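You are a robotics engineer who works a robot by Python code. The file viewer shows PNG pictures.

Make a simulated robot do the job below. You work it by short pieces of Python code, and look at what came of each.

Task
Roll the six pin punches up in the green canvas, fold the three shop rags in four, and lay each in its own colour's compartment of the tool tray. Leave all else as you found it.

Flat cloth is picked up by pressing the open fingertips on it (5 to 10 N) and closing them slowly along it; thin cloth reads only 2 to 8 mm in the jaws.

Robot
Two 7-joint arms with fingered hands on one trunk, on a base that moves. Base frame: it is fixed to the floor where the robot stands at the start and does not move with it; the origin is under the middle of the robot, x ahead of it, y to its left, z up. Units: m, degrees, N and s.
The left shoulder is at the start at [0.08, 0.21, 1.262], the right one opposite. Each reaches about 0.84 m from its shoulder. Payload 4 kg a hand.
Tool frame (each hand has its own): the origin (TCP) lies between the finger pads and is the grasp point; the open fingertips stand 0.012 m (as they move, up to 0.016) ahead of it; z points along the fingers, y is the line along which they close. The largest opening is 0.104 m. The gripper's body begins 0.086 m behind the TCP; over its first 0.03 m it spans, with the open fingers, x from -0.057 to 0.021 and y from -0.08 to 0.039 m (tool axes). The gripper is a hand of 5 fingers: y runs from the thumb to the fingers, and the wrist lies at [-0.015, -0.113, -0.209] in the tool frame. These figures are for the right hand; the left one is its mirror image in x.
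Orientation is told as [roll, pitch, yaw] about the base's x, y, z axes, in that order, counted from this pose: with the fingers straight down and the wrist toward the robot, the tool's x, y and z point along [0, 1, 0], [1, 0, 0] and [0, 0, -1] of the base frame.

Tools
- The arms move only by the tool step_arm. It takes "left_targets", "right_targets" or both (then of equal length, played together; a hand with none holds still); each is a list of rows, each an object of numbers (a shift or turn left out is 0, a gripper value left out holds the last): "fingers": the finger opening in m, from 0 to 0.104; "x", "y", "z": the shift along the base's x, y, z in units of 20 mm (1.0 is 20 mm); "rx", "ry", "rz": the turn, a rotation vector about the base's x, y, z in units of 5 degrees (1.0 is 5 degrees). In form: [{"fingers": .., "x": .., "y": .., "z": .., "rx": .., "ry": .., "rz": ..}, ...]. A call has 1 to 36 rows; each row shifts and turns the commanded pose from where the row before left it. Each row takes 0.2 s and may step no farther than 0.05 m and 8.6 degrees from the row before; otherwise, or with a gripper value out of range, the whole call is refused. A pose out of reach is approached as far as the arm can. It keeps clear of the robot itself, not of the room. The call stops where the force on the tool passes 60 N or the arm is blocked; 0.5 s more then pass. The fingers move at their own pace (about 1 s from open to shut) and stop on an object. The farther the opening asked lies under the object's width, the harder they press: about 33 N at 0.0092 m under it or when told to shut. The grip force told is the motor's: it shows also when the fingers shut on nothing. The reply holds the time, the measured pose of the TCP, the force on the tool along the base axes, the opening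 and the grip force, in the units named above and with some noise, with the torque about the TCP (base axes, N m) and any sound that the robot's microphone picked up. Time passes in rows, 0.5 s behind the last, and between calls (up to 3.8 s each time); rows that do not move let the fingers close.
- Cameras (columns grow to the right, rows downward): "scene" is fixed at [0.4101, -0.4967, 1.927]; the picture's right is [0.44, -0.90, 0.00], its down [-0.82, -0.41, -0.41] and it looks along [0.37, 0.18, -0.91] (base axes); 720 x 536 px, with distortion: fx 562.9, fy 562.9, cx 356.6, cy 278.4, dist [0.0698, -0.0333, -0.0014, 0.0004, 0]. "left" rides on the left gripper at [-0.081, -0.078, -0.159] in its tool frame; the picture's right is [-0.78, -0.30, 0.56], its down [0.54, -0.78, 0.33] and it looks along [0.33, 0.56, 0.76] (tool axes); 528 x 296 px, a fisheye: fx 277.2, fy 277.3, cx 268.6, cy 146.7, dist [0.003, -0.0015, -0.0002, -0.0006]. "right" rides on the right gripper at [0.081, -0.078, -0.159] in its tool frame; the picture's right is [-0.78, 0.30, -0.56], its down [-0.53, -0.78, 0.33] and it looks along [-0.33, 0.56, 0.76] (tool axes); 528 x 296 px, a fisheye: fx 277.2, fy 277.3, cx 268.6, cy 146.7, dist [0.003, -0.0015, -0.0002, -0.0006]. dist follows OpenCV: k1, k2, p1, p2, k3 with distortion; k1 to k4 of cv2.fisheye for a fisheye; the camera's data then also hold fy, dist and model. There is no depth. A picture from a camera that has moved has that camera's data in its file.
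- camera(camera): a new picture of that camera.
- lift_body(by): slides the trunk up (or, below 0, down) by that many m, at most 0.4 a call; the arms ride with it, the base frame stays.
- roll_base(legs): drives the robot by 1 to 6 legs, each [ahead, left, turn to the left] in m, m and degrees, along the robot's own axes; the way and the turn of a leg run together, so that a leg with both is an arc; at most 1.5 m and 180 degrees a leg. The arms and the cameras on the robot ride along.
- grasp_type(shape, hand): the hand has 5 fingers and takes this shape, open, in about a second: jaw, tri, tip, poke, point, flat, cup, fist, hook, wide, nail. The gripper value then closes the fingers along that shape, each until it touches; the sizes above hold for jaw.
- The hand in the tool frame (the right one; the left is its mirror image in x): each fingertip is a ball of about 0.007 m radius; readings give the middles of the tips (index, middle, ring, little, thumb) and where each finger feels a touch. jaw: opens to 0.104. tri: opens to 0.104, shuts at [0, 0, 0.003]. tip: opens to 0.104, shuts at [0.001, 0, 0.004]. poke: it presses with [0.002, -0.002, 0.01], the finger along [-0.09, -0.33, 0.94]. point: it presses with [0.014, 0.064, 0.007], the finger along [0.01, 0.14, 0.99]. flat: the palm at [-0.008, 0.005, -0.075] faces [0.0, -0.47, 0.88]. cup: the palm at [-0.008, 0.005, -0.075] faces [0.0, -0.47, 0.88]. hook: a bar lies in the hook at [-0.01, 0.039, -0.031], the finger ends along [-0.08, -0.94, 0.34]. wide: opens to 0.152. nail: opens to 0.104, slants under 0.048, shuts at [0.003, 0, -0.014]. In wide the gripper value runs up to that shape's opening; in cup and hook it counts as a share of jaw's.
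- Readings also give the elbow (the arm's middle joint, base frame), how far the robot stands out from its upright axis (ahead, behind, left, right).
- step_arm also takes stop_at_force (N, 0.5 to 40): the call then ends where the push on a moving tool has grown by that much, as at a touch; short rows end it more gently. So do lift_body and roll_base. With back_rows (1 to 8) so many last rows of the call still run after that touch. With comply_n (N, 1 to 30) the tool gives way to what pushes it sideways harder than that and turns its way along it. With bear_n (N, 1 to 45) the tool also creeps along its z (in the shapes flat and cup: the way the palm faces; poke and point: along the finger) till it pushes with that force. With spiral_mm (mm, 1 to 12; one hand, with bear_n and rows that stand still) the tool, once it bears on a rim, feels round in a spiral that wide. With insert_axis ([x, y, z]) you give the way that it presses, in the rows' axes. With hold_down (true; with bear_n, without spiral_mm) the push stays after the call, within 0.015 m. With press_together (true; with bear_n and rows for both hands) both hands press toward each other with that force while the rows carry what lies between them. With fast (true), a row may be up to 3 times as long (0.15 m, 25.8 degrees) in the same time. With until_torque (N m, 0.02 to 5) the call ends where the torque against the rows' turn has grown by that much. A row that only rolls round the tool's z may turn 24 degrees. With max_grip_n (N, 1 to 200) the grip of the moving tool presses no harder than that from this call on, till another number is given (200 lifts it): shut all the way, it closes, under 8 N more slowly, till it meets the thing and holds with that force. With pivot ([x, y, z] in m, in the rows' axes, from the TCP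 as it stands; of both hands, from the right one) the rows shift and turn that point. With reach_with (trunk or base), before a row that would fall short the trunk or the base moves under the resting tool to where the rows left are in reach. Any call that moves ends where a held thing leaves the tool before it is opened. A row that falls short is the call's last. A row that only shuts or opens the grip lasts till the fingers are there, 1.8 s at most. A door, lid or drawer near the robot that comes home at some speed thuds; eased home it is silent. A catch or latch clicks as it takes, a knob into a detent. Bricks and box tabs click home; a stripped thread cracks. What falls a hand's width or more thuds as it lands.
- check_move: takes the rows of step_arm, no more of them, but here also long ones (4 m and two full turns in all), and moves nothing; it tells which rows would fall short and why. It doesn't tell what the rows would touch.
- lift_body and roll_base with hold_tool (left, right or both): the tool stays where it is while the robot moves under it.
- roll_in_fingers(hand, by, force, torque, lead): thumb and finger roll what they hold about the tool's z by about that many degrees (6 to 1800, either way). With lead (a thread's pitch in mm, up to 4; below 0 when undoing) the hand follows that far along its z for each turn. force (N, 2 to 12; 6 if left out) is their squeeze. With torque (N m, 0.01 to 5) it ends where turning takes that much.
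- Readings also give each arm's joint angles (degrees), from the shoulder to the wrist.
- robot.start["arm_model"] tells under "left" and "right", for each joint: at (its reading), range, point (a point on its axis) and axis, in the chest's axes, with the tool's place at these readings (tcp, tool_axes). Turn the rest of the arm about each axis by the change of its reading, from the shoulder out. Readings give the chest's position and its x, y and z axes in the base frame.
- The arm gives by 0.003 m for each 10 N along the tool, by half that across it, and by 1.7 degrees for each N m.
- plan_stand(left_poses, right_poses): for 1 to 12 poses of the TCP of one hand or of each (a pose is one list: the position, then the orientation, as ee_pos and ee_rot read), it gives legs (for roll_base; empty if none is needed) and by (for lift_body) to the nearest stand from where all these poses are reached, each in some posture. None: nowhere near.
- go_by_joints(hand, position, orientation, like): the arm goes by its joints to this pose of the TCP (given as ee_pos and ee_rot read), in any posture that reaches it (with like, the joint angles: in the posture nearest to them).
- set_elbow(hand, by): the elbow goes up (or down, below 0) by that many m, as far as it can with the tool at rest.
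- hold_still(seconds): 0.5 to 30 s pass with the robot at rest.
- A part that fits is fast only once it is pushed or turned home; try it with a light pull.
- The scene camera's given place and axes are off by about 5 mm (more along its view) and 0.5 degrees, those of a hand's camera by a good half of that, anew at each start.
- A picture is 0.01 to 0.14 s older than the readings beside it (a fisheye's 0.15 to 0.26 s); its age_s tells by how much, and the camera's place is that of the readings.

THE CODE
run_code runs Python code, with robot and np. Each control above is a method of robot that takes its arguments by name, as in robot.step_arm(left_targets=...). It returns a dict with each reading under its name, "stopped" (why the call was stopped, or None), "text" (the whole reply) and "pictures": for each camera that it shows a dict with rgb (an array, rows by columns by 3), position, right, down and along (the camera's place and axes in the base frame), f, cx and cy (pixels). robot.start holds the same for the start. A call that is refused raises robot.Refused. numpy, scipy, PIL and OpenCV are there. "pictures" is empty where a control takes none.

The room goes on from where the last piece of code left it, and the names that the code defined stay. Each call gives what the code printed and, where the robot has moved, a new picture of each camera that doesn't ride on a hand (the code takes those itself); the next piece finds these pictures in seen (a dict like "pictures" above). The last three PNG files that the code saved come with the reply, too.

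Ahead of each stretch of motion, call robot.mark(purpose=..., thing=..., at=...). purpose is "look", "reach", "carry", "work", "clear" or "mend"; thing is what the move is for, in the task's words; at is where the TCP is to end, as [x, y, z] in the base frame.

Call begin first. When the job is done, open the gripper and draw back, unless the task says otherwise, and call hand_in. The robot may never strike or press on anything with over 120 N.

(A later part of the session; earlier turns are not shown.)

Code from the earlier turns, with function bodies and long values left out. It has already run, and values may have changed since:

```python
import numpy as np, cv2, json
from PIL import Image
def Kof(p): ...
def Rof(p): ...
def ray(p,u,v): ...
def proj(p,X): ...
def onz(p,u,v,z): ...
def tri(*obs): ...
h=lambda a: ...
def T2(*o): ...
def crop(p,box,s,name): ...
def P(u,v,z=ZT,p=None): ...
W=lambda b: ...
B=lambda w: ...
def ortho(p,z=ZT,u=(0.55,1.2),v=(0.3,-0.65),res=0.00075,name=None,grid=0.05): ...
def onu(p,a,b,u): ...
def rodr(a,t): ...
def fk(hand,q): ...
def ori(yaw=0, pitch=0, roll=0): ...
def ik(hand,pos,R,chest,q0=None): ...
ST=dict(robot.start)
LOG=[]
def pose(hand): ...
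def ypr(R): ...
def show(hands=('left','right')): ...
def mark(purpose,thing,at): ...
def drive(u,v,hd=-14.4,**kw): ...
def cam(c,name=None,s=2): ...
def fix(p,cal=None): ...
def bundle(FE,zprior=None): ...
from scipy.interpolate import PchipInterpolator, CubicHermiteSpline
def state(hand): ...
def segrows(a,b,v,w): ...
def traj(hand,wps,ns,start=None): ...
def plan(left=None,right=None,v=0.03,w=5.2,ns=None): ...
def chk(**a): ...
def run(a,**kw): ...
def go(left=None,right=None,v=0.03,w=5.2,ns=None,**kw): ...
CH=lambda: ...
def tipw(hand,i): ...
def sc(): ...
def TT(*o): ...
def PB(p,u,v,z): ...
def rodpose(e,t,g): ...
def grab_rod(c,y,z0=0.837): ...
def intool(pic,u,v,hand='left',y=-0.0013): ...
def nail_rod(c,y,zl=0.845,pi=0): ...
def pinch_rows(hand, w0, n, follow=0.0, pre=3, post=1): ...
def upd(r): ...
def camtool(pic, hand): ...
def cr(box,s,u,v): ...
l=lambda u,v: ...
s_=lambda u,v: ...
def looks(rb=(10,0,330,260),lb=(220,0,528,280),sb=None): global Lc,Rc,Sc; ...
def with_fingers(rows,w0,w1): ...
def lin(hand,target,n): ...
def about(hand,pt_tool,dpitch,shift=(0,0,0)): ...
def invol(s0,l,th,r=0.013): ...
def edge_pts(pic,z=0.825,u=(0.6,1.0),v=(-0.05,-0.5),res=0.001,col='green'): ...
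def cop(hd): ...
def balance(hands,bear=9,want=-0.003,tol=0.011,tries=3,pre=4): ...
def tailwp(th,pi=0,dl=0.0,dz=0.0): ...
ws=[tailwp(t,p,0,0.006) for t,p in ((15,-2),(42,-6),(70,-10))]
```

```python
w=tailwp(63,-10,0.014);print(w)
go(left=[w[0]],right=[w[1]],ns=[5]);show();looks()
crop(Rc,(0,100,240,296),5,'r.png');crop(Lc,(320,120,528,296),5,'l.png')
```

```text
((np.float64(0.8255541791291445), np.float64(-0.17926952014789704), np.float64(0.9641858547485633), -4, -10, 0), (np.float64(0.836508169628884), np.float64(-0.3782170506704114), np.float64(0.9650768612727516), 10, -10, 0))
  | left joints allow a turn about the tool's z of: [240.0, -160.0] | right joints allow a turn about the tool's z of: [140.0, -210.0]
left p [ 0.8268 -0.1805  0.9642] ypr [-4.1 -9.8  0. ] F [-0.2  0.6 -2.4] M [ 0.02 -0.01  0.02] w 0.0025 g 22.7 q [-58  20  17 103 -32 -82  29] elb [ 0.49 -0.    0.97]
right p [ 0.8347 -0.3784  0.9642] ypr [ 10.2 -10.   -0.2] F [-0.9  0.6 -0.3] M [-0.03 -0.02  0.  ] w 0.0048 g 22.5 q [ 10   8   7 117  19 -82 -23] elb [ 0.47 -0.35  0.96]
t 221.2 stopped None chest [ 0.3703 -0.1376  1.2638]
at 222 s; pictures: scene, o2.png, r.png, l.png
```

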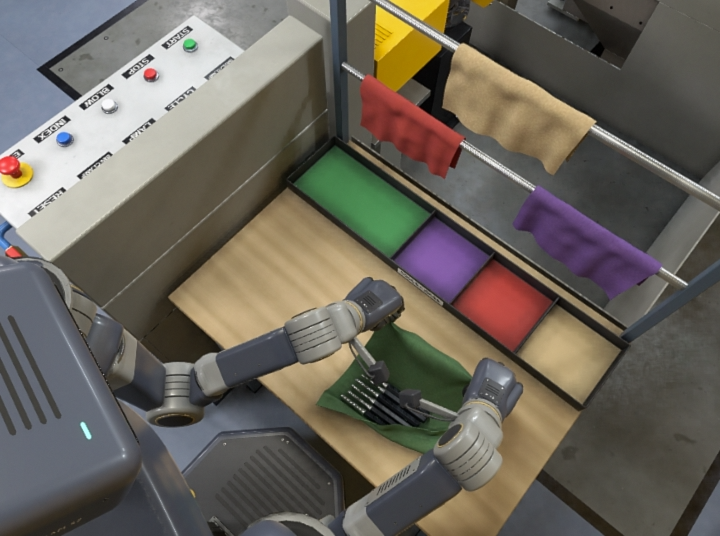

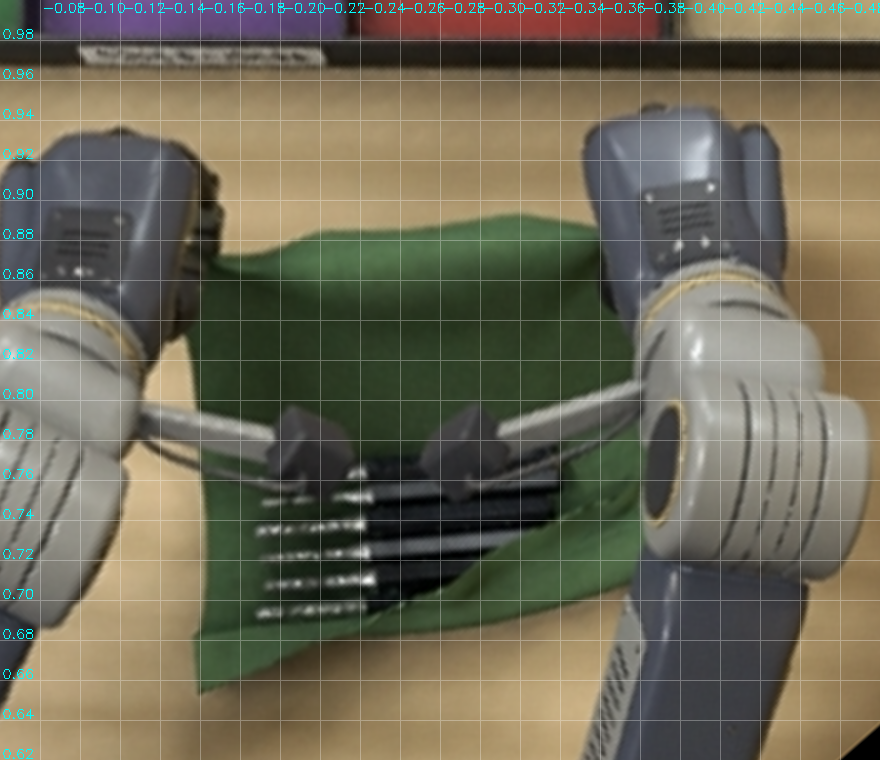

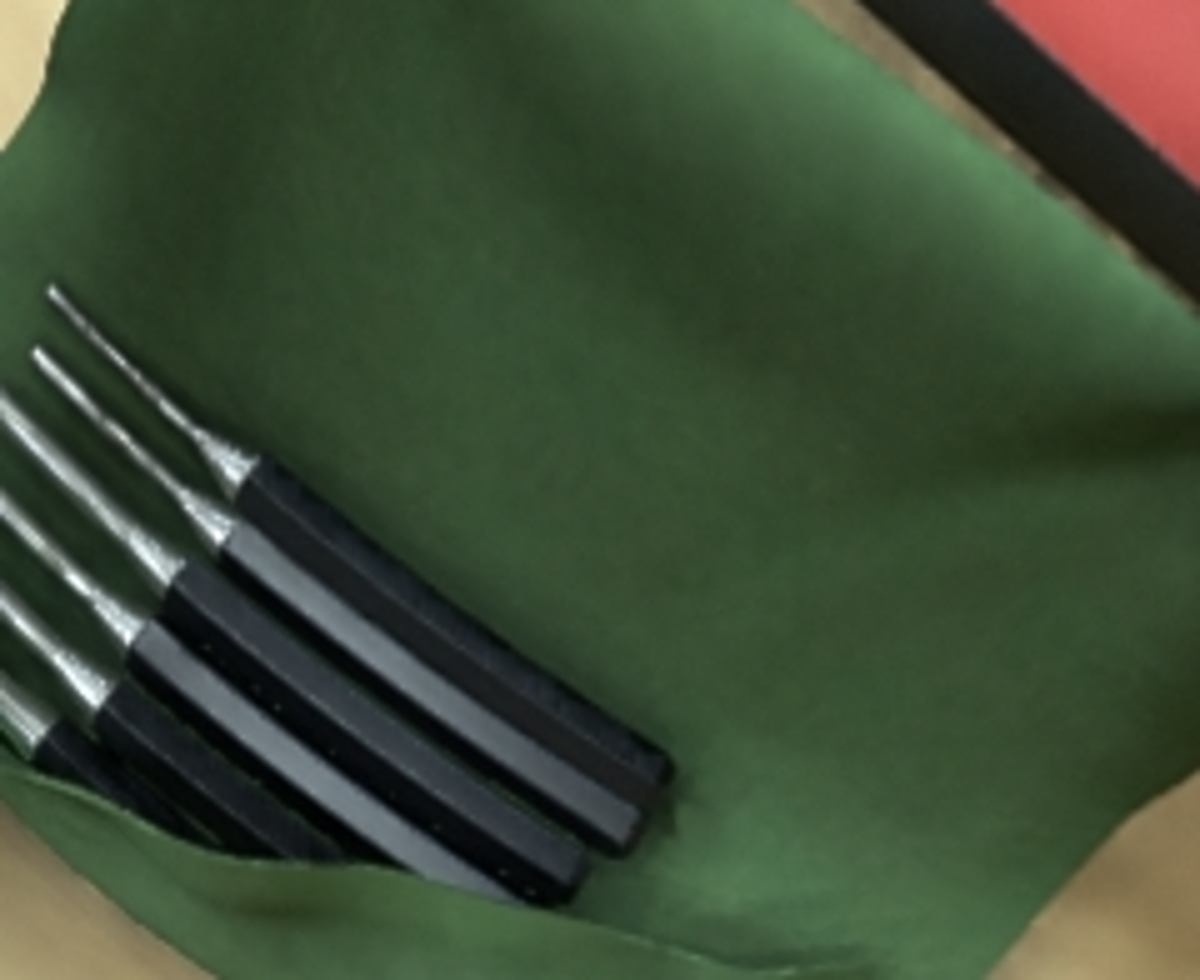

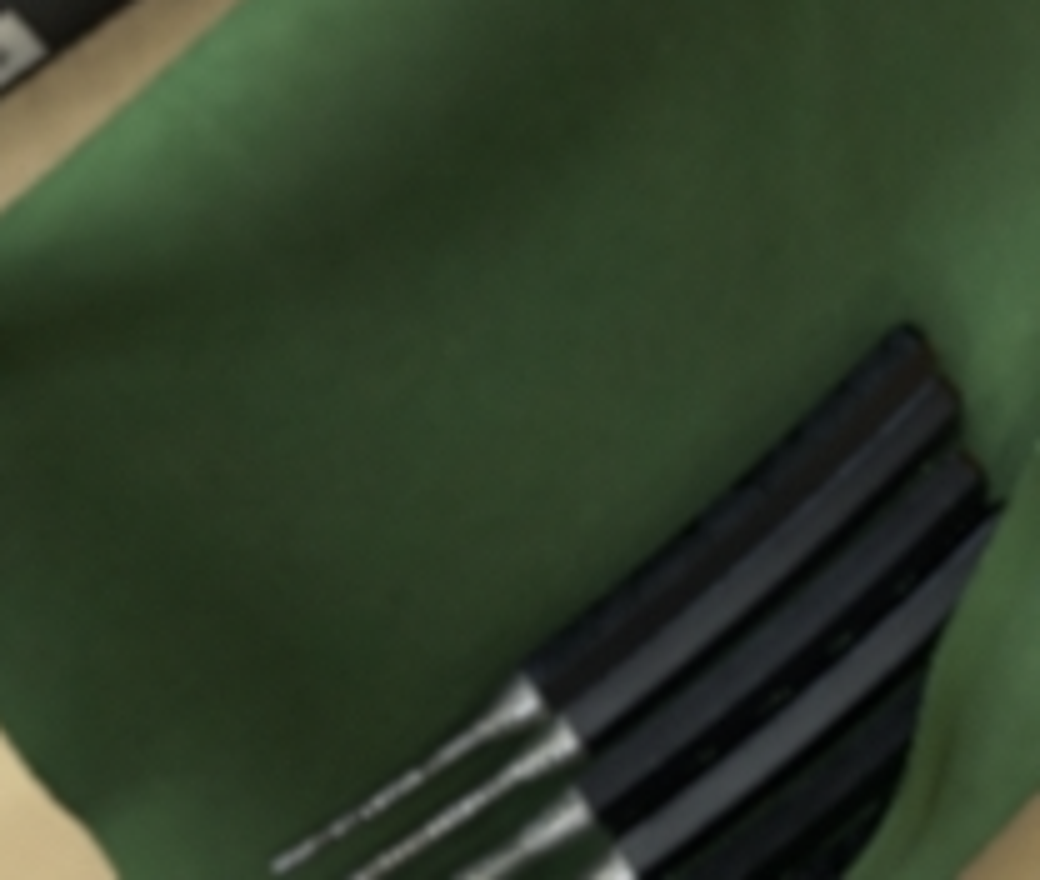

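```python
import shutil,importlib.util,sys
print(sys.version, [ (c,shutil.which(c)) for c in ('gcc','cc','clang','tcc')], [(m,importlib.util.find_spec(m) is not None) for m in ('numba','cffi','Cython','matplotlib')])
print(TT((Lc,*cr((320,120),5,530,690)),(Rc,*cr((0,100),5,248,472))),TT((Lc,*cr((320,120),5,575,745)),(Rc,*cr((0,100),5,228,535))),TT((Lc,*cr((320,120),5,585,805)),(Rc,*cr((0,100),5,175,578))))
crop(Sc,(300,320,480,480),6,'c1.png')
```

```text
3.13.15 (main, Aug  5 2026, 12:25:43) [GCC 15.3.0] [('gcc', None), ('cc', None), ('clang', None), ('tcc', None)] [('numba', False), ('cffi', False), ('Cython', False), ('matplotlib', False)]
(array([ 0.762 , -0.2433,  0.8533]), [0.0006, 0.0006]) (array([ 0.7515, -0.2455,  0.842 ]), [0.0004, 0.0004]) (array([ 0.74  , -0.2418,  0.8358]), [0.0009, 0.0009])
at 222 s; pictures: c1.png
```

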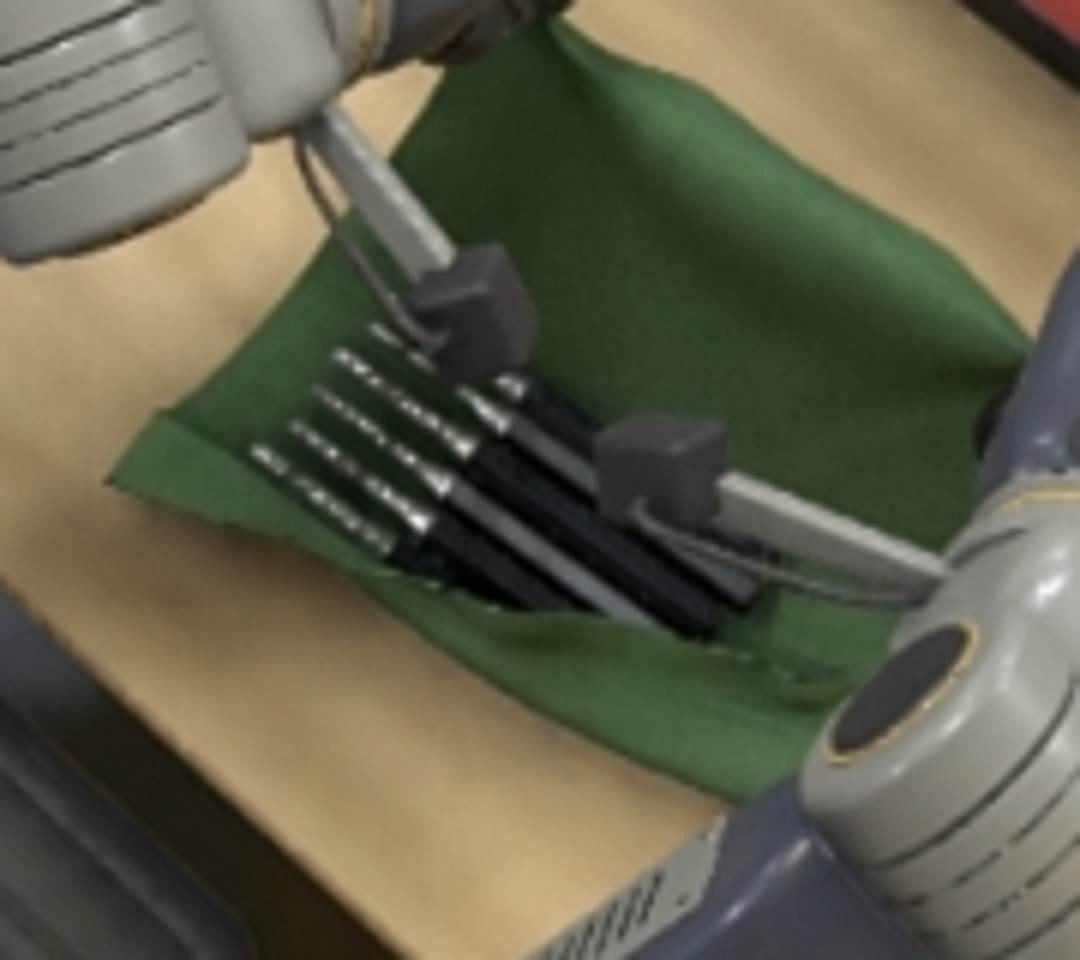

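```python
import time
looks()
show(['left','right'])
```

```text
left p [ 0.8268 -0.1805  0.9642] ypr [-4.1 -9.8  0. ] F [-0.2  0.6 -2.4] M [ 0.02 -0.01  0.02] w 0.0025 g 22.7 q [-58  20  17 103 -32 -82  29] elb [ 0.49 -0.    0.97]
right p [ 0.8347 -0.3784  0.9642] ypr [ 10.2 -10.   -0.2] F [-0.9  0.6 -0.3] M [-0.03 -0.02  0.  ] w 0.0048 g 22.5 q [ 10   8   7 117  19 -82 -23] elb [ 0.47 -0.35  0.96]
t 221.2 stopped None chest [ 0.3703 -0.1376  1.2638]
at 224 s; pictures: l.png, r.png, o2.png
```

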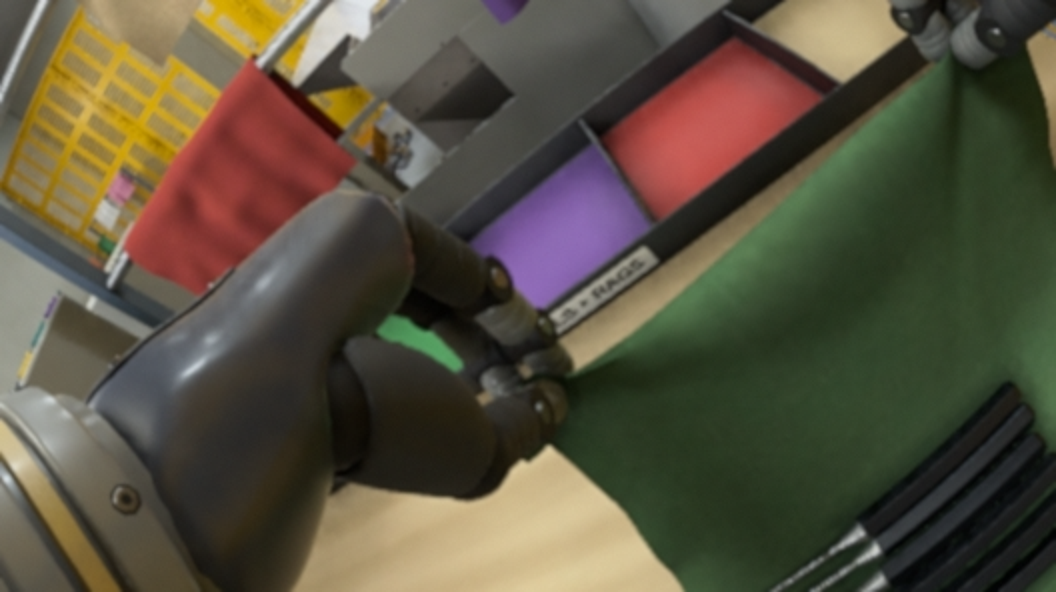

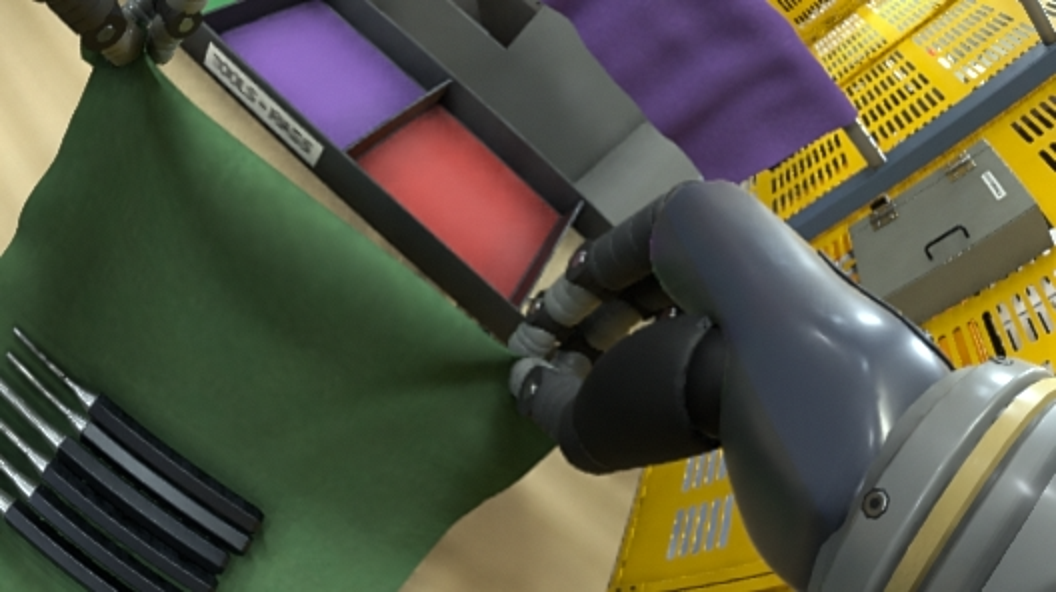

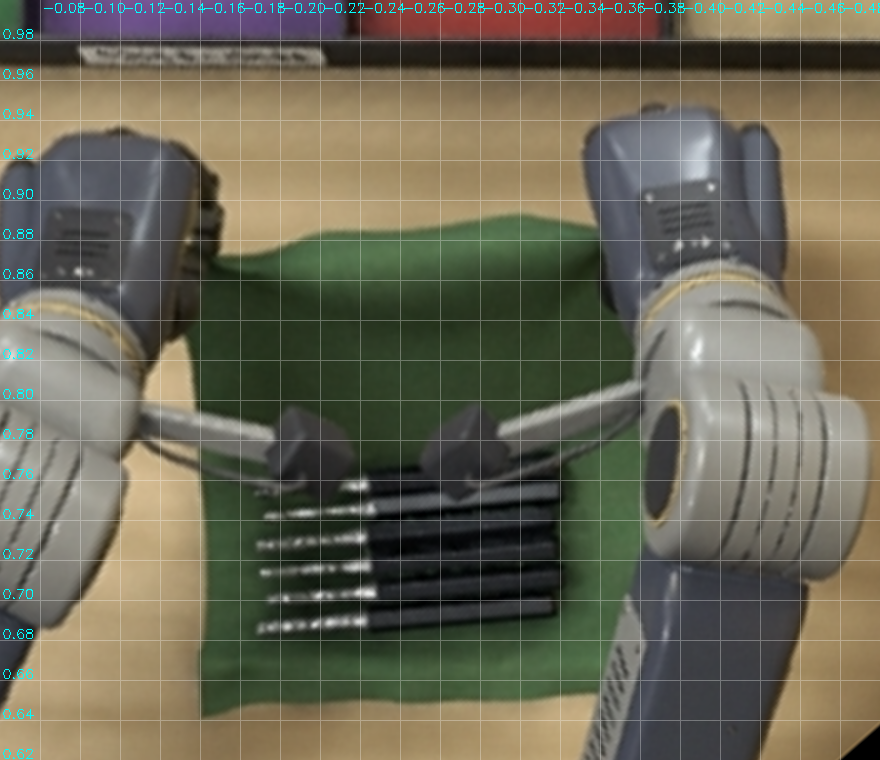

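```python
Image.fromarray(Sc['rgb']).resize((1440,1072),Image.BICUBIC).save('s.png')
print(LOG[-1])
```

```text
clock: 221.2
left_ee_pos: [0.7559, -0.3804, 0.9642]
left_ee_rot: [0.0, -9.8, -18.5]
left_wrist_force: [-0.1, 0.6, -2.4]
left_moment: [0.02, -0.02, 0.02]
left_gripper_width: 0.0025
left_grasp_force: 22.7
left_shape: tri
left_fingertips: [[-0.0082, 0.0089, 0.0045], [0.0093, 0.0068, 0.0024], [0.025, -0.0051, -0.0665], [0.0368, -0.0052, -0.0708], [-0.0018, -0.0018, 0.0004]]
left_joint angles: [-58.0, 20.1, 16.6, 103.0, -31.7, -81.7, 29.4]
left_elbow: [0.4705, -0.1224, 0.9743]
right_ee_pos: [0.7144, -0.5741, 0.9642]
right_ee_rot: [-0.2, -10.0, -4.2]
right_wrist_force: [-0.7, 0.8, -0.3]
right_moment: [-0.03, -0.01, 0.0]
right_gripper_width: 0.0048
right_grasp_force: 22.5
right_shape: jaw
right_fingertips: [[0.0062, 0.013, 0.0037], [-0.0114, 0.0067, 0.0016], [-0.0277, 0.0066, 0.0001], [-0.0435, 0.0068, -0.0121], [0.0019, 0.0009, -0.0018]]
right_joint angles: [9.5, 7.6, 6.9, 117.4, 18.7, -81.8, -22.6]
right_elbow: [0.3677, -0.4508, 0.9643]
left joints allow a turn about the tool's z of: [240.0, -160.0]
right joints allow a turn about the tool's z of: [140.0, -210.0]
trunk travel left (down, up): [-0.638, 0.202]
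robot x, y, heading: [0.3229, -0.221, -14.9]
stands out: [0.515, 0.27, 0.298, 0.328]
chest position: [0.3244, -0.2254, 1.2638]
chest axes: [[0.9673, -0.2535, -0.0018], [0.2535, 0.9673, 0.0008], [0.0015, -0.0012, 1.0]]
at 224 s; pictures: s.png
```

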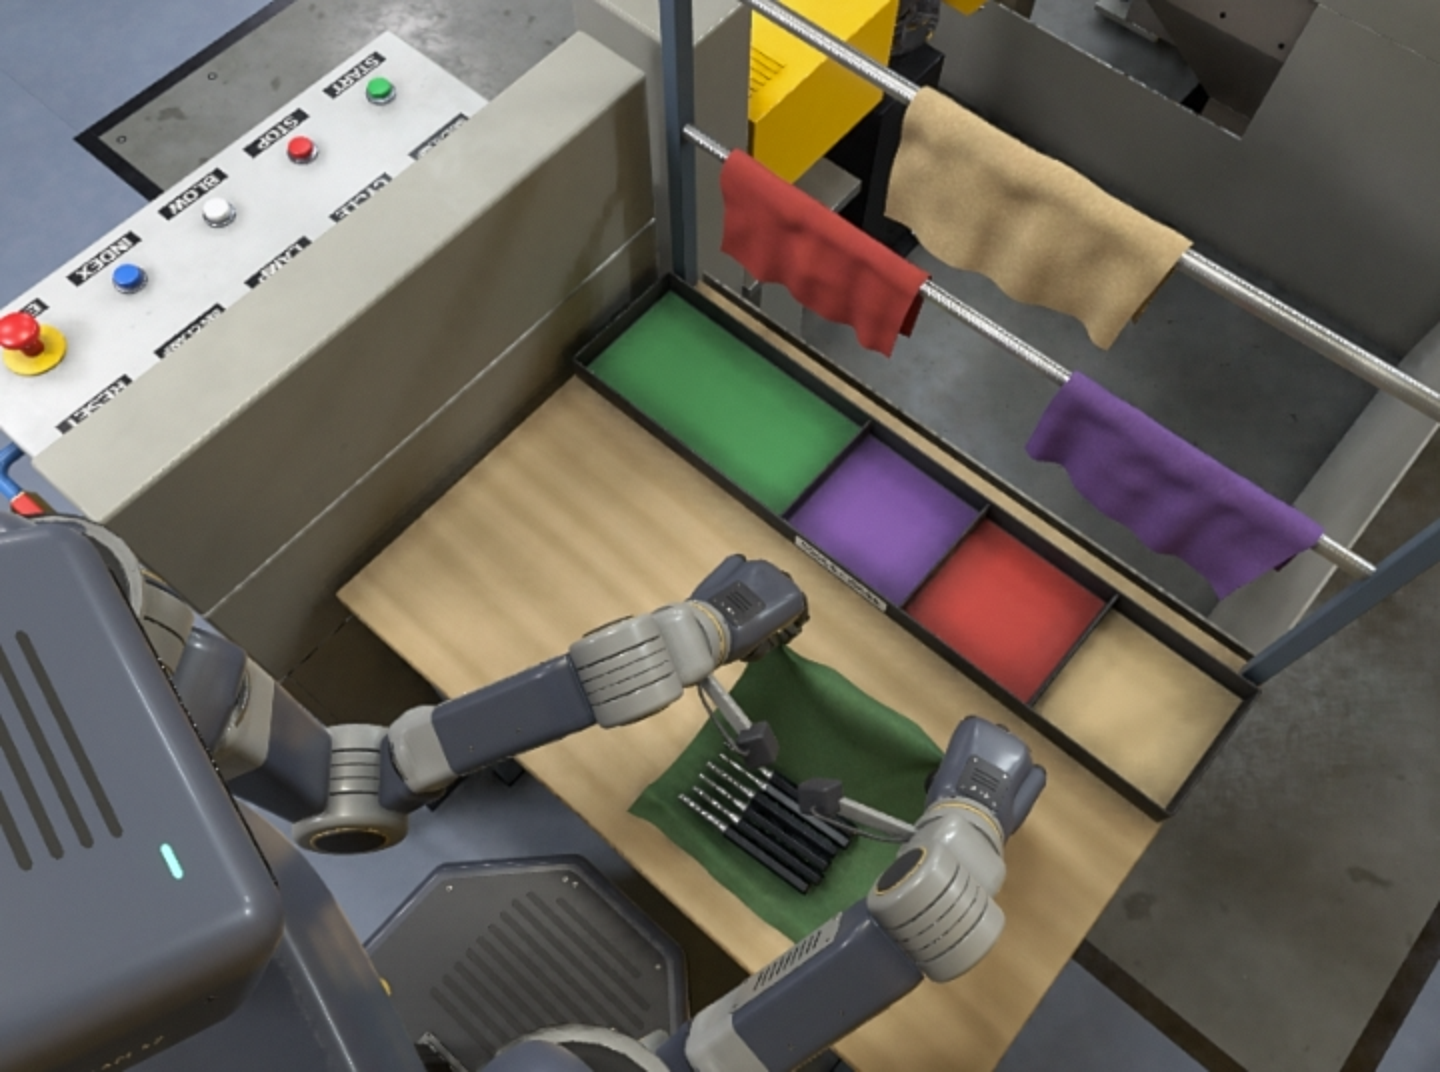

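```python
import os
print(os.cpu_count(), np.__version__)
from PIL import ImageDraw
NS=40; DS=0.32/NS; NC=NS+1; RR=0.00625; TC=0.002
# points: 0..NC-1 cloth, NC..NC+5 rods, then hand points (kinematic)
NH=8
NP=NC+6+NH
def hand2d(u,z,pitch,w):
    # returns 8 points (finger tip,dip,pip,mcp, thumb tip,ip,mp,base) for arrays u,z,pitch,w
    u,z,pitch,w=[np.atleast_1d(np.asarray(x,float)) for x in (u,z,pitch,w)]
    y0=w/2+0.007; af=np.radians(50-w/0.104*45); at=np.radians(38-w/0.104*45)
    F=[(y0,0.003+0*w)]
    F.append((F[0][0]+0.022*np.sin(af),F[0][1]-0.022*np.cos(af)))
    F.append((F[1][0]+0.028*np.sin(af-0.6),F[1][1]-0.028*np.cos(af-0.6)))
    F.append((0.025+0*w,-0.088+0*w))
    T=[(-y0,0.003+0*w)]
    T.append((T[0][0]-0.028*np.sin(at),T[0][1]-0.028*np.cos(at)))
    T.append((T[1][0]-0.034*np.sin(at-0.4),T[1][1]-0.034*np.cos(at-0.4)))
    T.append((-0.03+0*w,-0.10+0*w))
    p=np.radians(pitch); out=[]
    for y,zz in F+T:
        out.append((u+y*np.cos(p)-zz*np.sin(p))+1j*(z-y*np.sin(p)-zz*np.cos(p)))
    return np.stack(out,-1)
def mkpairs():
    P=[]
    H=NC+6
    for i in range(6):
        for s in range(NS): P.append((NC+i,s,s+1,RR+TC,0))
        for j in range(i): P.append((NC+i,NC+j,NC+j,2*RR,1))
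        for a_ in (0,1,2,4,5,6): P.append((NC+i,H+a_,H+a_+1,RR+0.0072,4))
    for i in range(NC):
        for s in range(NS):
            if s>=i+2 or s+1<=i-2: P.append((i,s,s+1,2*TC,2))
        for a_ in (0,1,2,4,5,6): P.append((i,H+a_,H+a_+1,TC+0.0072,3))
    for a_ in (0,1,4,5):
        for s in range(NS): P.append((H+a_,s,s+1,TC+0.0072,3))
    return np.array(P)
PR=mkpairs(); print(PR.shape)
class Sim2:
    def __init__(S,Bn,cloth,rods,mu,Lgb,hem=None,rho=1.3):
        S.B=Bn;S.x=np.zeros((Bn,NP),complex);S.x[:,:NC]=cloth;S.x[:,NC:NC+6]=rods;S.x[:,NC+6:]=-1+1j
        S.v=np.zeros((Bn,NP),complex);S.om=np.zeros((Bn,NP));S.mu=np.array(mu,float)*np.ones((Bn,1))
        S.kb=(rho*np.asarray(Lgb,float)**3/DS*np.ones(Bn))[:,None]
        S.rest=np.zeros((Bn,NC-2)) if hem is None else hem
        S.im=np.r_[np.full(NC,1/0.004),np.full(6,10.),np.zeros(NH)];S.wt=np.r_[np.full(NC,rho*DS),np.full(6,0.981),np.zeros(NH)]
        S.rad=np.r_[np.full(NC,TC),np.full(6,RR),np.zeros(NH)];S.rr=np.r_[np.zeros(NC),np.full(6,RR),np.zeros(NH)]
        S.h=np.zeros(Bn*len(PR));S.hg=np.zeros((Bn,NC+6));S.t=0;S.dt=3e-4;S.pin={};S.Fh=np.zeros(Bn,complex);S.Fp={}
    def nb(S):
        ip,ia,ib=[PR[:,k].astype(int) for k in range(3)]
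        p=S.x[:,ip];a=S.x[:,ia];e=S.x[:,ib]-a
        t=np.clip(((p-a)*e.conj()).real/(abs(e)**2+1e-12),0,1)
        m=abs(p-a-t*e)<PR[:,3]+0.003
        b,k=np.nonzero(m);S.id=b*len(PR)+k;hh=S.h[S.id];S.h[:]=0;S.hh=hh
        S.ip=b*NP+ip[k];S.ia=b*NP+ia[k];S.ib=b*NP+ib[k];S.R=PR[k,3];S.m=S.mu[b,PR[k,4].astype(int)]
        S.rp=S.rr[ip[k]];S.ra=S.rr[ia[k]];S.all=np.r_[S.ip,S.ia,S.ib]
    def run(S,T,ctrl=None,snap=None):
        dt=S.dt;K=3000.;C=0.8;n=int(round(T/dt/20));N=S.B*NP;fr=[]
        for it in range(n):
            S.pin={}
            if ctrl is not None:
                hp,S.pin=ctrl(S.t+20*dt,S)
                if hp is not None:
                    d=hp-S.x[:,NC+6:]
                    if abs(d).max()>0.02: S.x[:,NC+6:]=hp;d=d*0
                    S.v[:,NC+6:]=d/(20*dt)
            else: S.v[:,NC+6:]=0
            S.nb()
            for k in range(20):
                x=S.x.ravel();v=S.v.ravel();om=S.om.ravel()
                p=x[S.ip];a=x[S.ia];e=x[S.ib]-a;q=p-a
                t=np.clip((q.real*e.real+q.imag*e.imag)/(e.real**2+e.imag**2+1e-12),0,1)
                d=q-t*e;L=abs(d)+1e-9;nn=d/L
                vr=(v[S.ip]-v[S.ia]*(1-t)-v[S.ib]*t)*nn.conj()
                pen=S.R-L;fn=np.where(pen>0,np.maximum(K*pen-C*vr.real,0),0)
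                vt=vr.imag-om[S.ip]*S.rp-om[S.ia]*S.ra
                lim=S.m*fn;S.hh=np.clip(S.hh-0.6*K*vt*dt,-lim,lim);ft=np.clip(S.hh-0.5*C*vt,-lim,lim)
                f=(fn+1j*ft)*nn;ff=np.r_[f,-f*(1-t),-f*t]
                F=(np.bincount(S.all,ff.real,N)+1j*np.bincount(S.all,ff.imag,N)).reshape(S.B,NP)
                Tq=(np.bincount(S.ip,-ft*S.rp,N)+np.bincount(S.ia,-ft*S.ra,N)).reshape(S.B,NP)
                M=NC+6;pen=S.rad[:M]-S.x[:,:M].imag
                fn=np.where(pen>0,np.maximum(K*pen-C*S.v[:,:M].imag,0),0);vt=S.v[:,:M].real+S.om[:,:M]*S.rr[:M]
                lim=S.mu[:,5:6]*fn;S.hg=np.clip(S.hg-0.6*K*vt*dt,-lim,lim);ft=np.clip(S.hg-0.5*C*vt,-lim,lim)
                F[:,:M]+=ft+1j*fn;Tq[:,:M]+=ft*S.rr[:M]
                e=np.diff(S.x[:,:NC],axis=1);L=abs(e);eh=e/L
                fs=(12000*(L-DS)+1.0*(np.diff(S.v[:,:NC],axis=1)*eh.conj()).real)*eh
                th=np.angle(eh[:,1:]*eh[:,:-1].conj());Mb=S.kb*(th-S.rest)
                g=np.zeros((S.B,NS));g[:,1:]-=Mb;g[:,:-1]+=Mb
                fs=fs-1j*eh*g/L
                F[:,:NS]+=fs;F[:,1:NC]-=fs
                F[:,:NC]-=0.035*S.v[:,:NC]
                for i,(tg,on) in S.pin.items():
                    fp=(500*(tg-S.x[:,i])-1.0*S.v[:,i])*on;F[:,i]+=fp;S.Fp[i]=fp
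                S.v+=(F-1j*S.wt)*S.im*dt
                o=S.om[:,NC:M];o+=(Tq[:,NC:M]-S.mu[:,6:7]*RR*np.tanh(o))/(0.1*RR**2)*dt
                S.x+=S.v*dt
            S.h[S.id]=S.hh;S.t+=20*dt;S.Fh=F[:,NC+6:].sum(1)
            if snap and (it+1)%int(round(snap/dt/20))==0: fr.append((S.t,S.x.copy(),S.Fh.copy(),{i:f.copy() for i,f in S.Fp.items()}))
        return fr
    def turns(S):
        c=S.x[:,NC:NC+6].mean(1,keepdims=True);an=np.unwrap(np.angle(S.x[:,:NC]-c),axis=1)
        return (an[:,-1]-an[:,0])/2/np.pi, np.ptp(S.x[:,NC:NC+6].real,axis=1)+2*RR
def draw(fr,bs,name='sim.png',u=(0.62,0.86),zt=0.1,sc_=900):
    w_=int((u[1]-u[0])*sc_);h_=int(zt*sc_)+6
    im=Image.new('RGB',(w_*len(bs),h_*len(fr)),'white')
    for i,(t,X,Fh,Fp) in enumerate(fr):
        for j,b in enumerate(bs):
            t_=Image.new('RGB',(w_*2,h_*2),'white');d=ImageDraw.Draw(t_);x=X[b]
            P=lambda z:((z.real-u[0])*sc_*2,(zt-z.imag)*sc_*2)
            def circ(z,r_,c): p=P(z);r_*=sc_*2;d.ellipse([p[0]-r_,p[1]-r_,p[0]+r_,p[1]+r_],fill=c)
            for k in range(NH):
                circ(x[NC+6+k],0.0072,(170,170,220))
                if k%4<3:d.line([P(x[NC+6+k]),P(x[NC+7+k])],fill=(170,170,220),width=int(0.0144*sc_*2))
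            for k in range(6):circ(x[NC+k],RR,(40,40,40))
            d.line([P(z) for z in x[:NC]],fill=(0,150,0),width=4);circ(x[0],0.002,(255,0,0))
            d.line([(0,zt*sc_*2),(w_*2,zt*sc_*2)],fill='brown',width=2);d.rectangle([0,0,w_*2-1,h_*2-1],outline='gray')
            t_=t_.resize((w_,h_),Image.LANCZOS);ImageDraw.Draw(t_).text((3,2),'%d t%.1f F%.1f,%.1f %s'%(b,t,Fh[b].real,Fh[b].imag,' '.join('T%.1f'%abs(f[b]) for f in Fp.values())),fill='black')
            im.paste(t_,(j*w_,i*h_))
    im.save(name)
Bn=6
cl=0.636+np.arange(NC)*DS+1j*TC; rods=0.695+np.arange(6)*0.0128+1j*(2*TC+RR)
# mu: rod-cloth, rod-rod, cloth-cloth, hand-cloth, hand-rod, table, rolling
S=Sim2(Bn,cl,rods,[0.6,0.2,0.6,1.0,0.8,0.35,0.02],0.016)
t0=time.time();fr=S.run(0.3,snap=0.15);print(time.time()-t0);draw(fr,[0,1])
```

```text
2 2.3.5
(2179, 5)
0.3767681121826172
at 224 s; pictures: sim.png
```

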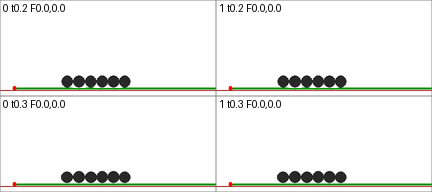

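```python
MUS=np.array([[0.6,0.2,0.6,1.0,0.8,0.35,0.02],[0.9,0.3,0.9,1.2,0.8,0.5,0.03],[0.4,0.15,0.4,0.9,0.8,0.3,0.02],[0.8,0.5,0.3,1.0,0.8,0.4,0.05],[0.5,0.3,0.8,1.0,0.8,0.25,0.02],[0.7,0.2,0.5,0.8,0.8,0.6,0.02]])
LG=np.array([0.016,0.016,0.016,0.014,0.02,0.018])
def kf(K):
    K=np.array(K,float);f=PchipInterpolator(K[:,0],K[:,1:]);return lambda t:f(min(max(t,K[0,0]),K[-1,0]))
def mkctrl(HK,WK,node=35,toff=99):
    hf=kf(HK);wf=kf(WK)
    def c(t,S):
        a_=hf(t);b_=wf(t)
        return np.repeat(hand2d(*a_),S.B,0),({node:(b_[0]+1j*b_[1],1.0)} if t<toff else {})
    return c
hem=np.zeros((6,NC-2));hem[:,2]=-0.8
# note: turning up from the near edge
def newsim(s0=0.059):
    cl=0.636+np.arange(NC)*DS+1j*TC; cl[:3]=cl[3]+(cl[:3]-cl[3])*np.exp(-0.8j)
    rods=0.636+s0+np.arange(6)*0.0128+1j*(2*TC+RR)
    return Sim2(6,cl,rods,MUS,LG,hem=-hem)
def wl(s,th,r=0.018,sn=0.28,ub=None):
    # wall tangent to a bundle whose front-bottom centre is at material s
    t=np.radians(th);l=sn-s;u0=0.636+s if ub is None else ub
    return (u0+r*np.sin(t)+(l-r*t)*np.cos(t),TC+r-r*np.cos(t)+(l-r*t)*np.sin(t))
S=newsim()
HK=[(0,0.60,0.013,-45,0),(0.5,0.62,0.013,-45,0),(1.5,0.670,0.013,-45,0),(3.0,0.672,0.013,-45,0)]
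WK=[(0,*wl(0.123,0,0.008)),(0.5,*wl(0.123,30,0.008)),(1.0,*wl(0.12,60,0.008)),(1.5,*wl(0.12,70,0.008)),(2.2,*wl(0.10,85,0.016)),(3.0,*wl(0.075,100,0.016))]
t0=time.time();fr=S.run(3.0,mkctrl(HK,WK),snap=0.375);print(time.time()-t0);draw(fr,range(6),u=(0.6,0.82))
```

```text
4.132755517959595
at 224 s; pictures: sim.png
```

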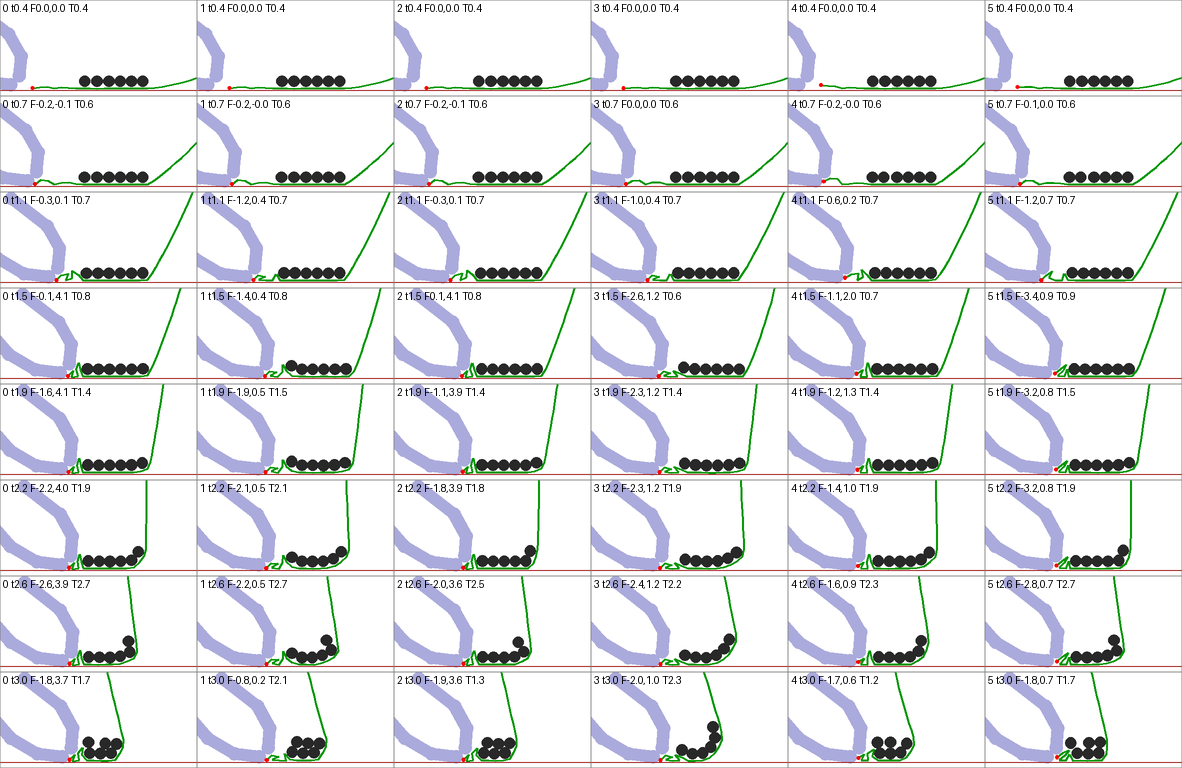

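```python
def folded(Lf,u0=0.72,Bn=6,MU=MUS,LGs=LG):
    # flap Lf from the rear rod's bottom contact; rear rod at u0
    s_=np.arange(NC)*DS-Lf; r_=RR+TC+0.0003
    cl=np.where(s_>=0,u0+s_+1j*TC,np.where(s_>-np.pi*r_,u0+1j*(TC+r_)+r_*np.exp(1j*(-np.pi/2+s_/r_)),u0+(-s_-np.pi*r_)+1j*(TC+2*r_)))
    rods=u0+0.0008+np.arange(6)*0.0127+1j*(2*TC+RR)
    S=Sim2(Bn,cl,rods,MU,LGs);return S
def wall(ub,l,th,r=0.018):
    t=np.radians(th);return (ub+r*np.sin(t)+(l-r*t)*np.cos(t),TC+r-r*np.cos(t)+(l-r*t)*np.sin(t))
Lf=0.08;S=folded(Lf);l0=0.275-Lf  # held length from the rear rod
HK=[(0,0.68,0.013,-45,0),(0.5,0.697,0.013,-45,0),(2.0,0.697,0.013,-45,0),(2.6,0.705,0.028,-45,0),(3.2,0.728,0.042,-45,0),(3.8,0.765,0.042,-45,0),(4.4,0.80,0.042,-45,0),(5,0.83,0.042,-45,0)]
WK=[(0,*wall(0.784,l0-0.064,0,0.008)),(0.4,*wall(0.784,l0-0.064,35,0.008)),(0.8,*wall(0.784,l0-0.064,70,0.008)),(1.4,*wall(0.755,l0-0.035,90,0.016)),(2.0,*wall(0.735,l0-0.015,105,0.016)),(2.6,*wall(0.742,l0-0.022,100,0.017)),(3.2,*wall(0.752,l0-0.032,90,0.018)),(3.8,*wall(0.772,l0-0.052,75,0.018)),(4.4,*wall(0.79,l0-0.07,55,0.018)),(5,*wall(0.805,l0-0.085,30,0.018))]
fr=S.run(5.0,mkctrl(HK,WK,34),snap=0.5);draw(fr,range(6),u=(0.66,0.88),zt=0.08);print(S.turns())
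```

```text
(array([0.6337, 0.5656, 0.4883, 0.9321, 0.5776, 0.8906]), array([0.0936, 0.0859, 0.1085, 0.0754, 0.0656, 0.0771]))
at 224 s; pictures: sim.png
```

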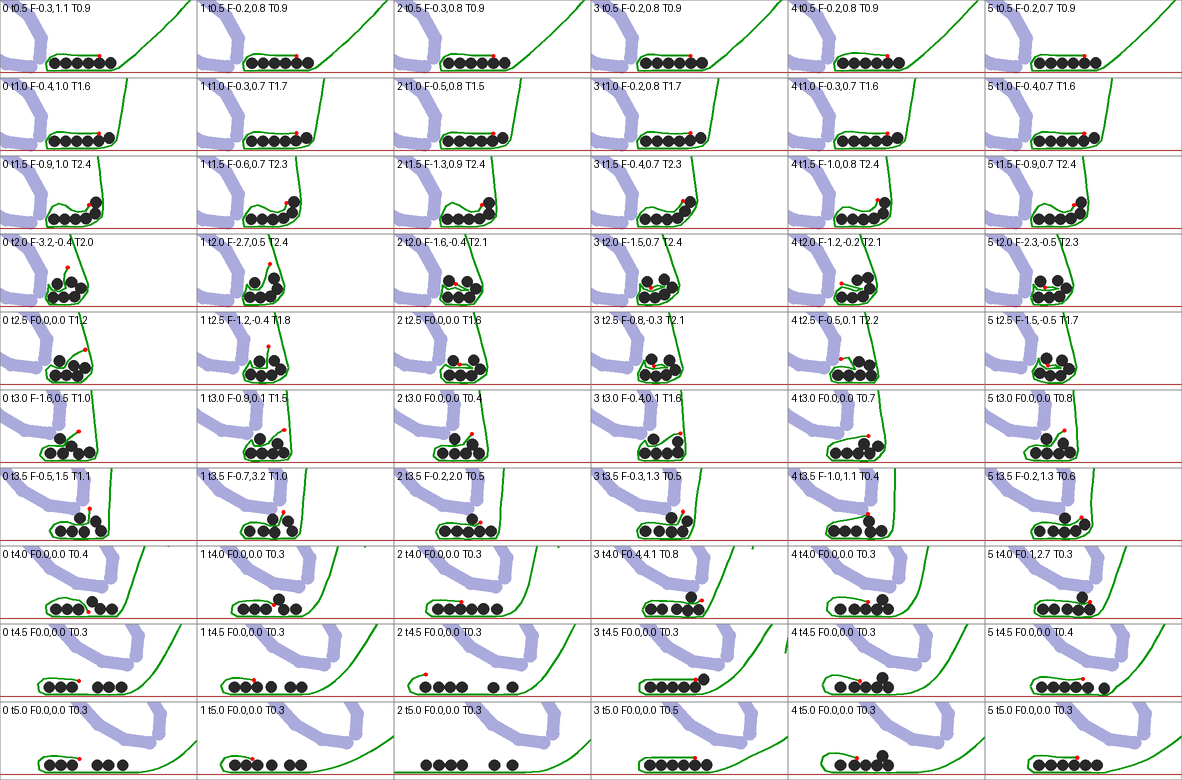

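```python
def flat(s0,u0=0.636,Bn=6):
    cl=u0+np.arange(NC)*DS+1j*TC; rods=u0+s0+np.arange(6)*0.0128+1j*(2*TC+RR)
    return Sim2(Bn,cl,rods,MUS,LG)
def wirectrl(WK,node,toff=99,soft=1.0):
    wf=kf(WK)
    def c(t,S):
        b_=wf(t);return None,({node:(b_[0]+1j*b_[1],soft)} if t<toff else {})
    return c
S=flat(0.075)
WK=[(0,0.66,0.002),(0.6,0.675,0.035),(1.2,0.73,0.06),(1.8,0.80,0.05),(2.4,0.845,0.02),(2.7,0.85,0.0065),(3.4,0.82,0.0062),(4.2,0.78,0.0062),(5,0.74,0.0062)]
fr=S.run(5.5,wirectrl(WK,3,5.0),snap=0.5);draw(fr,range(6),u=(0.66,0.88),zt=0.07);print(S.turns())
```

```text
(array([1.0019, 1.0007, 1.0023, 0.6476, 1.0075, 0.6166]), array([0.0848, 0.0808, 0.0829, 0.0745, 0.0638, 0.0907]))
at 224 s; pictures: sim.png
```

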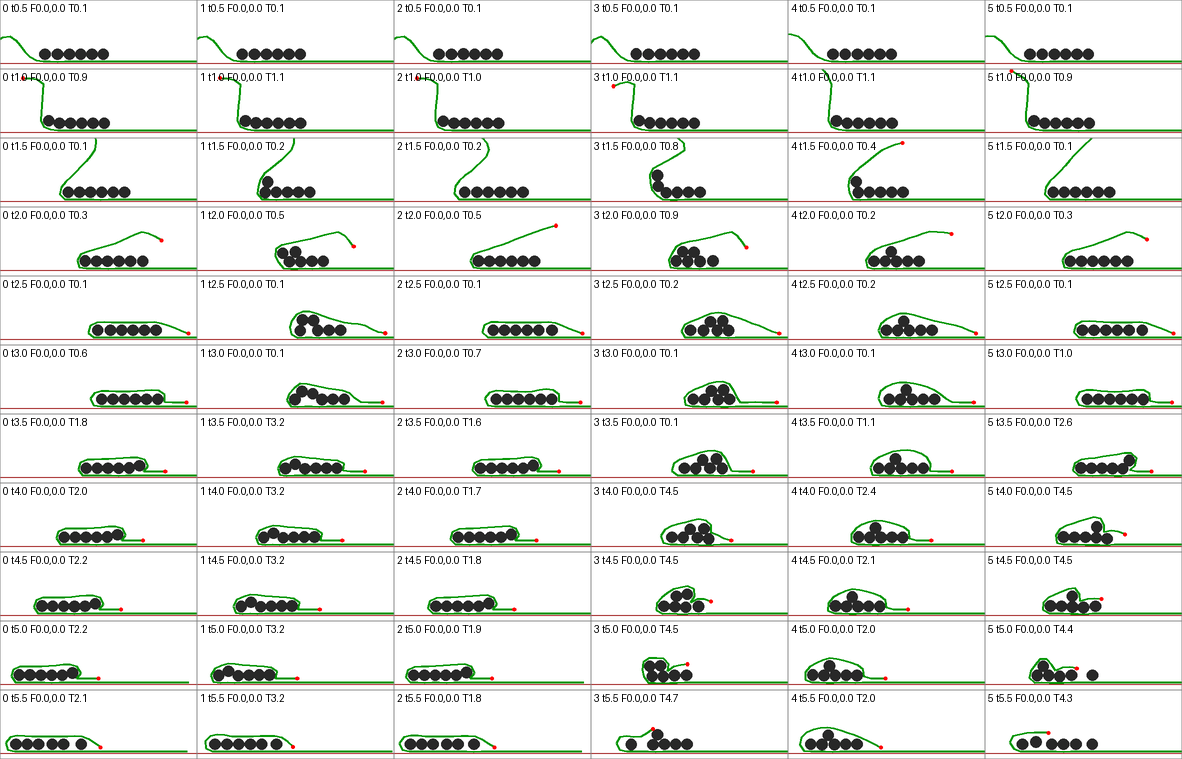

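```python
p0=robot.start['pictures']['scene']
Image.fromarray(p0['rgb']).crop((150,130,650,536)).resize((1500,1218),Image.BICUBIC).save('s0.png')
crop(Sc,(300,330,480,490),7,'c.png')
print(robot.start['text'][:1500])
```

```text
clock: 0.0
left_ee_pos: [0.4258, 0.0423, 0.988]
left_ee_rot: [0.0, 0.1, -0.1]
left_wrist_force: [0.0, -0.5, -0.1]
left_moment: [-0.02, 0.0, -0.05]
left_gripper_width: 0.1037
left_grasp_force: 0.1
left_shape: jaw
left_fingertips: [[-0.0066, 0.0582, 0.0028], [0.0112, 0.0584, 0.0038], [0.0285, 0.06, 0.0004], [0.043, 0.0564, -0.0192], [0.0001, -0.0592, 0.002]]
left_joint angles: [-22.2, 19.3, -13.0, 116.2, -16.8, -103.3, 27.1]
left_elbow: [0.1557, 0.185, 0.974]
right_ee_pos: [0.4312, -0.3419, 1.0468]
right_ee_rot: [0.1, 0.1, 0.0]
right_wrist_force: [0.2, 0.5, 0.2]
right_moment: [0.05, 0.03, 0.01]
right_gripper_width: 0.1035
right_grasp_force: 0.0
right_shape: jaw
right_fingertips: [[0.0058, 0.058, 0.0036], [-0.0112, 0.0595, 0.0043], [-0.0278, 0.0599, -0.0006], [-0.0433, 0.0558, -0.0186], [-0.0003, -0.0594, 0.0018]]
right_joint angles: [22.6, 30.6, 10.9, 117.7, 15.5, -115.3, -22.8]
right_elbow: [0.2047, -0.2583, 0.9932]
trunk travel left (down, up): [-0.637, 0.203]
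robot x, y, heading: [0.0044, -0.0006, 0.2]
stands out: [0.506, 0.27, 0.293, 0.404]
chest position: [0.0018, -0.0017, 1.2617]
chest axes: [[1.0, 0.0, -0.0021], [0.0, 1.0, 0.0007], [0.0021, -0.0007, 1.0]]
at 224 s; pictures: s0.png, c.png
```

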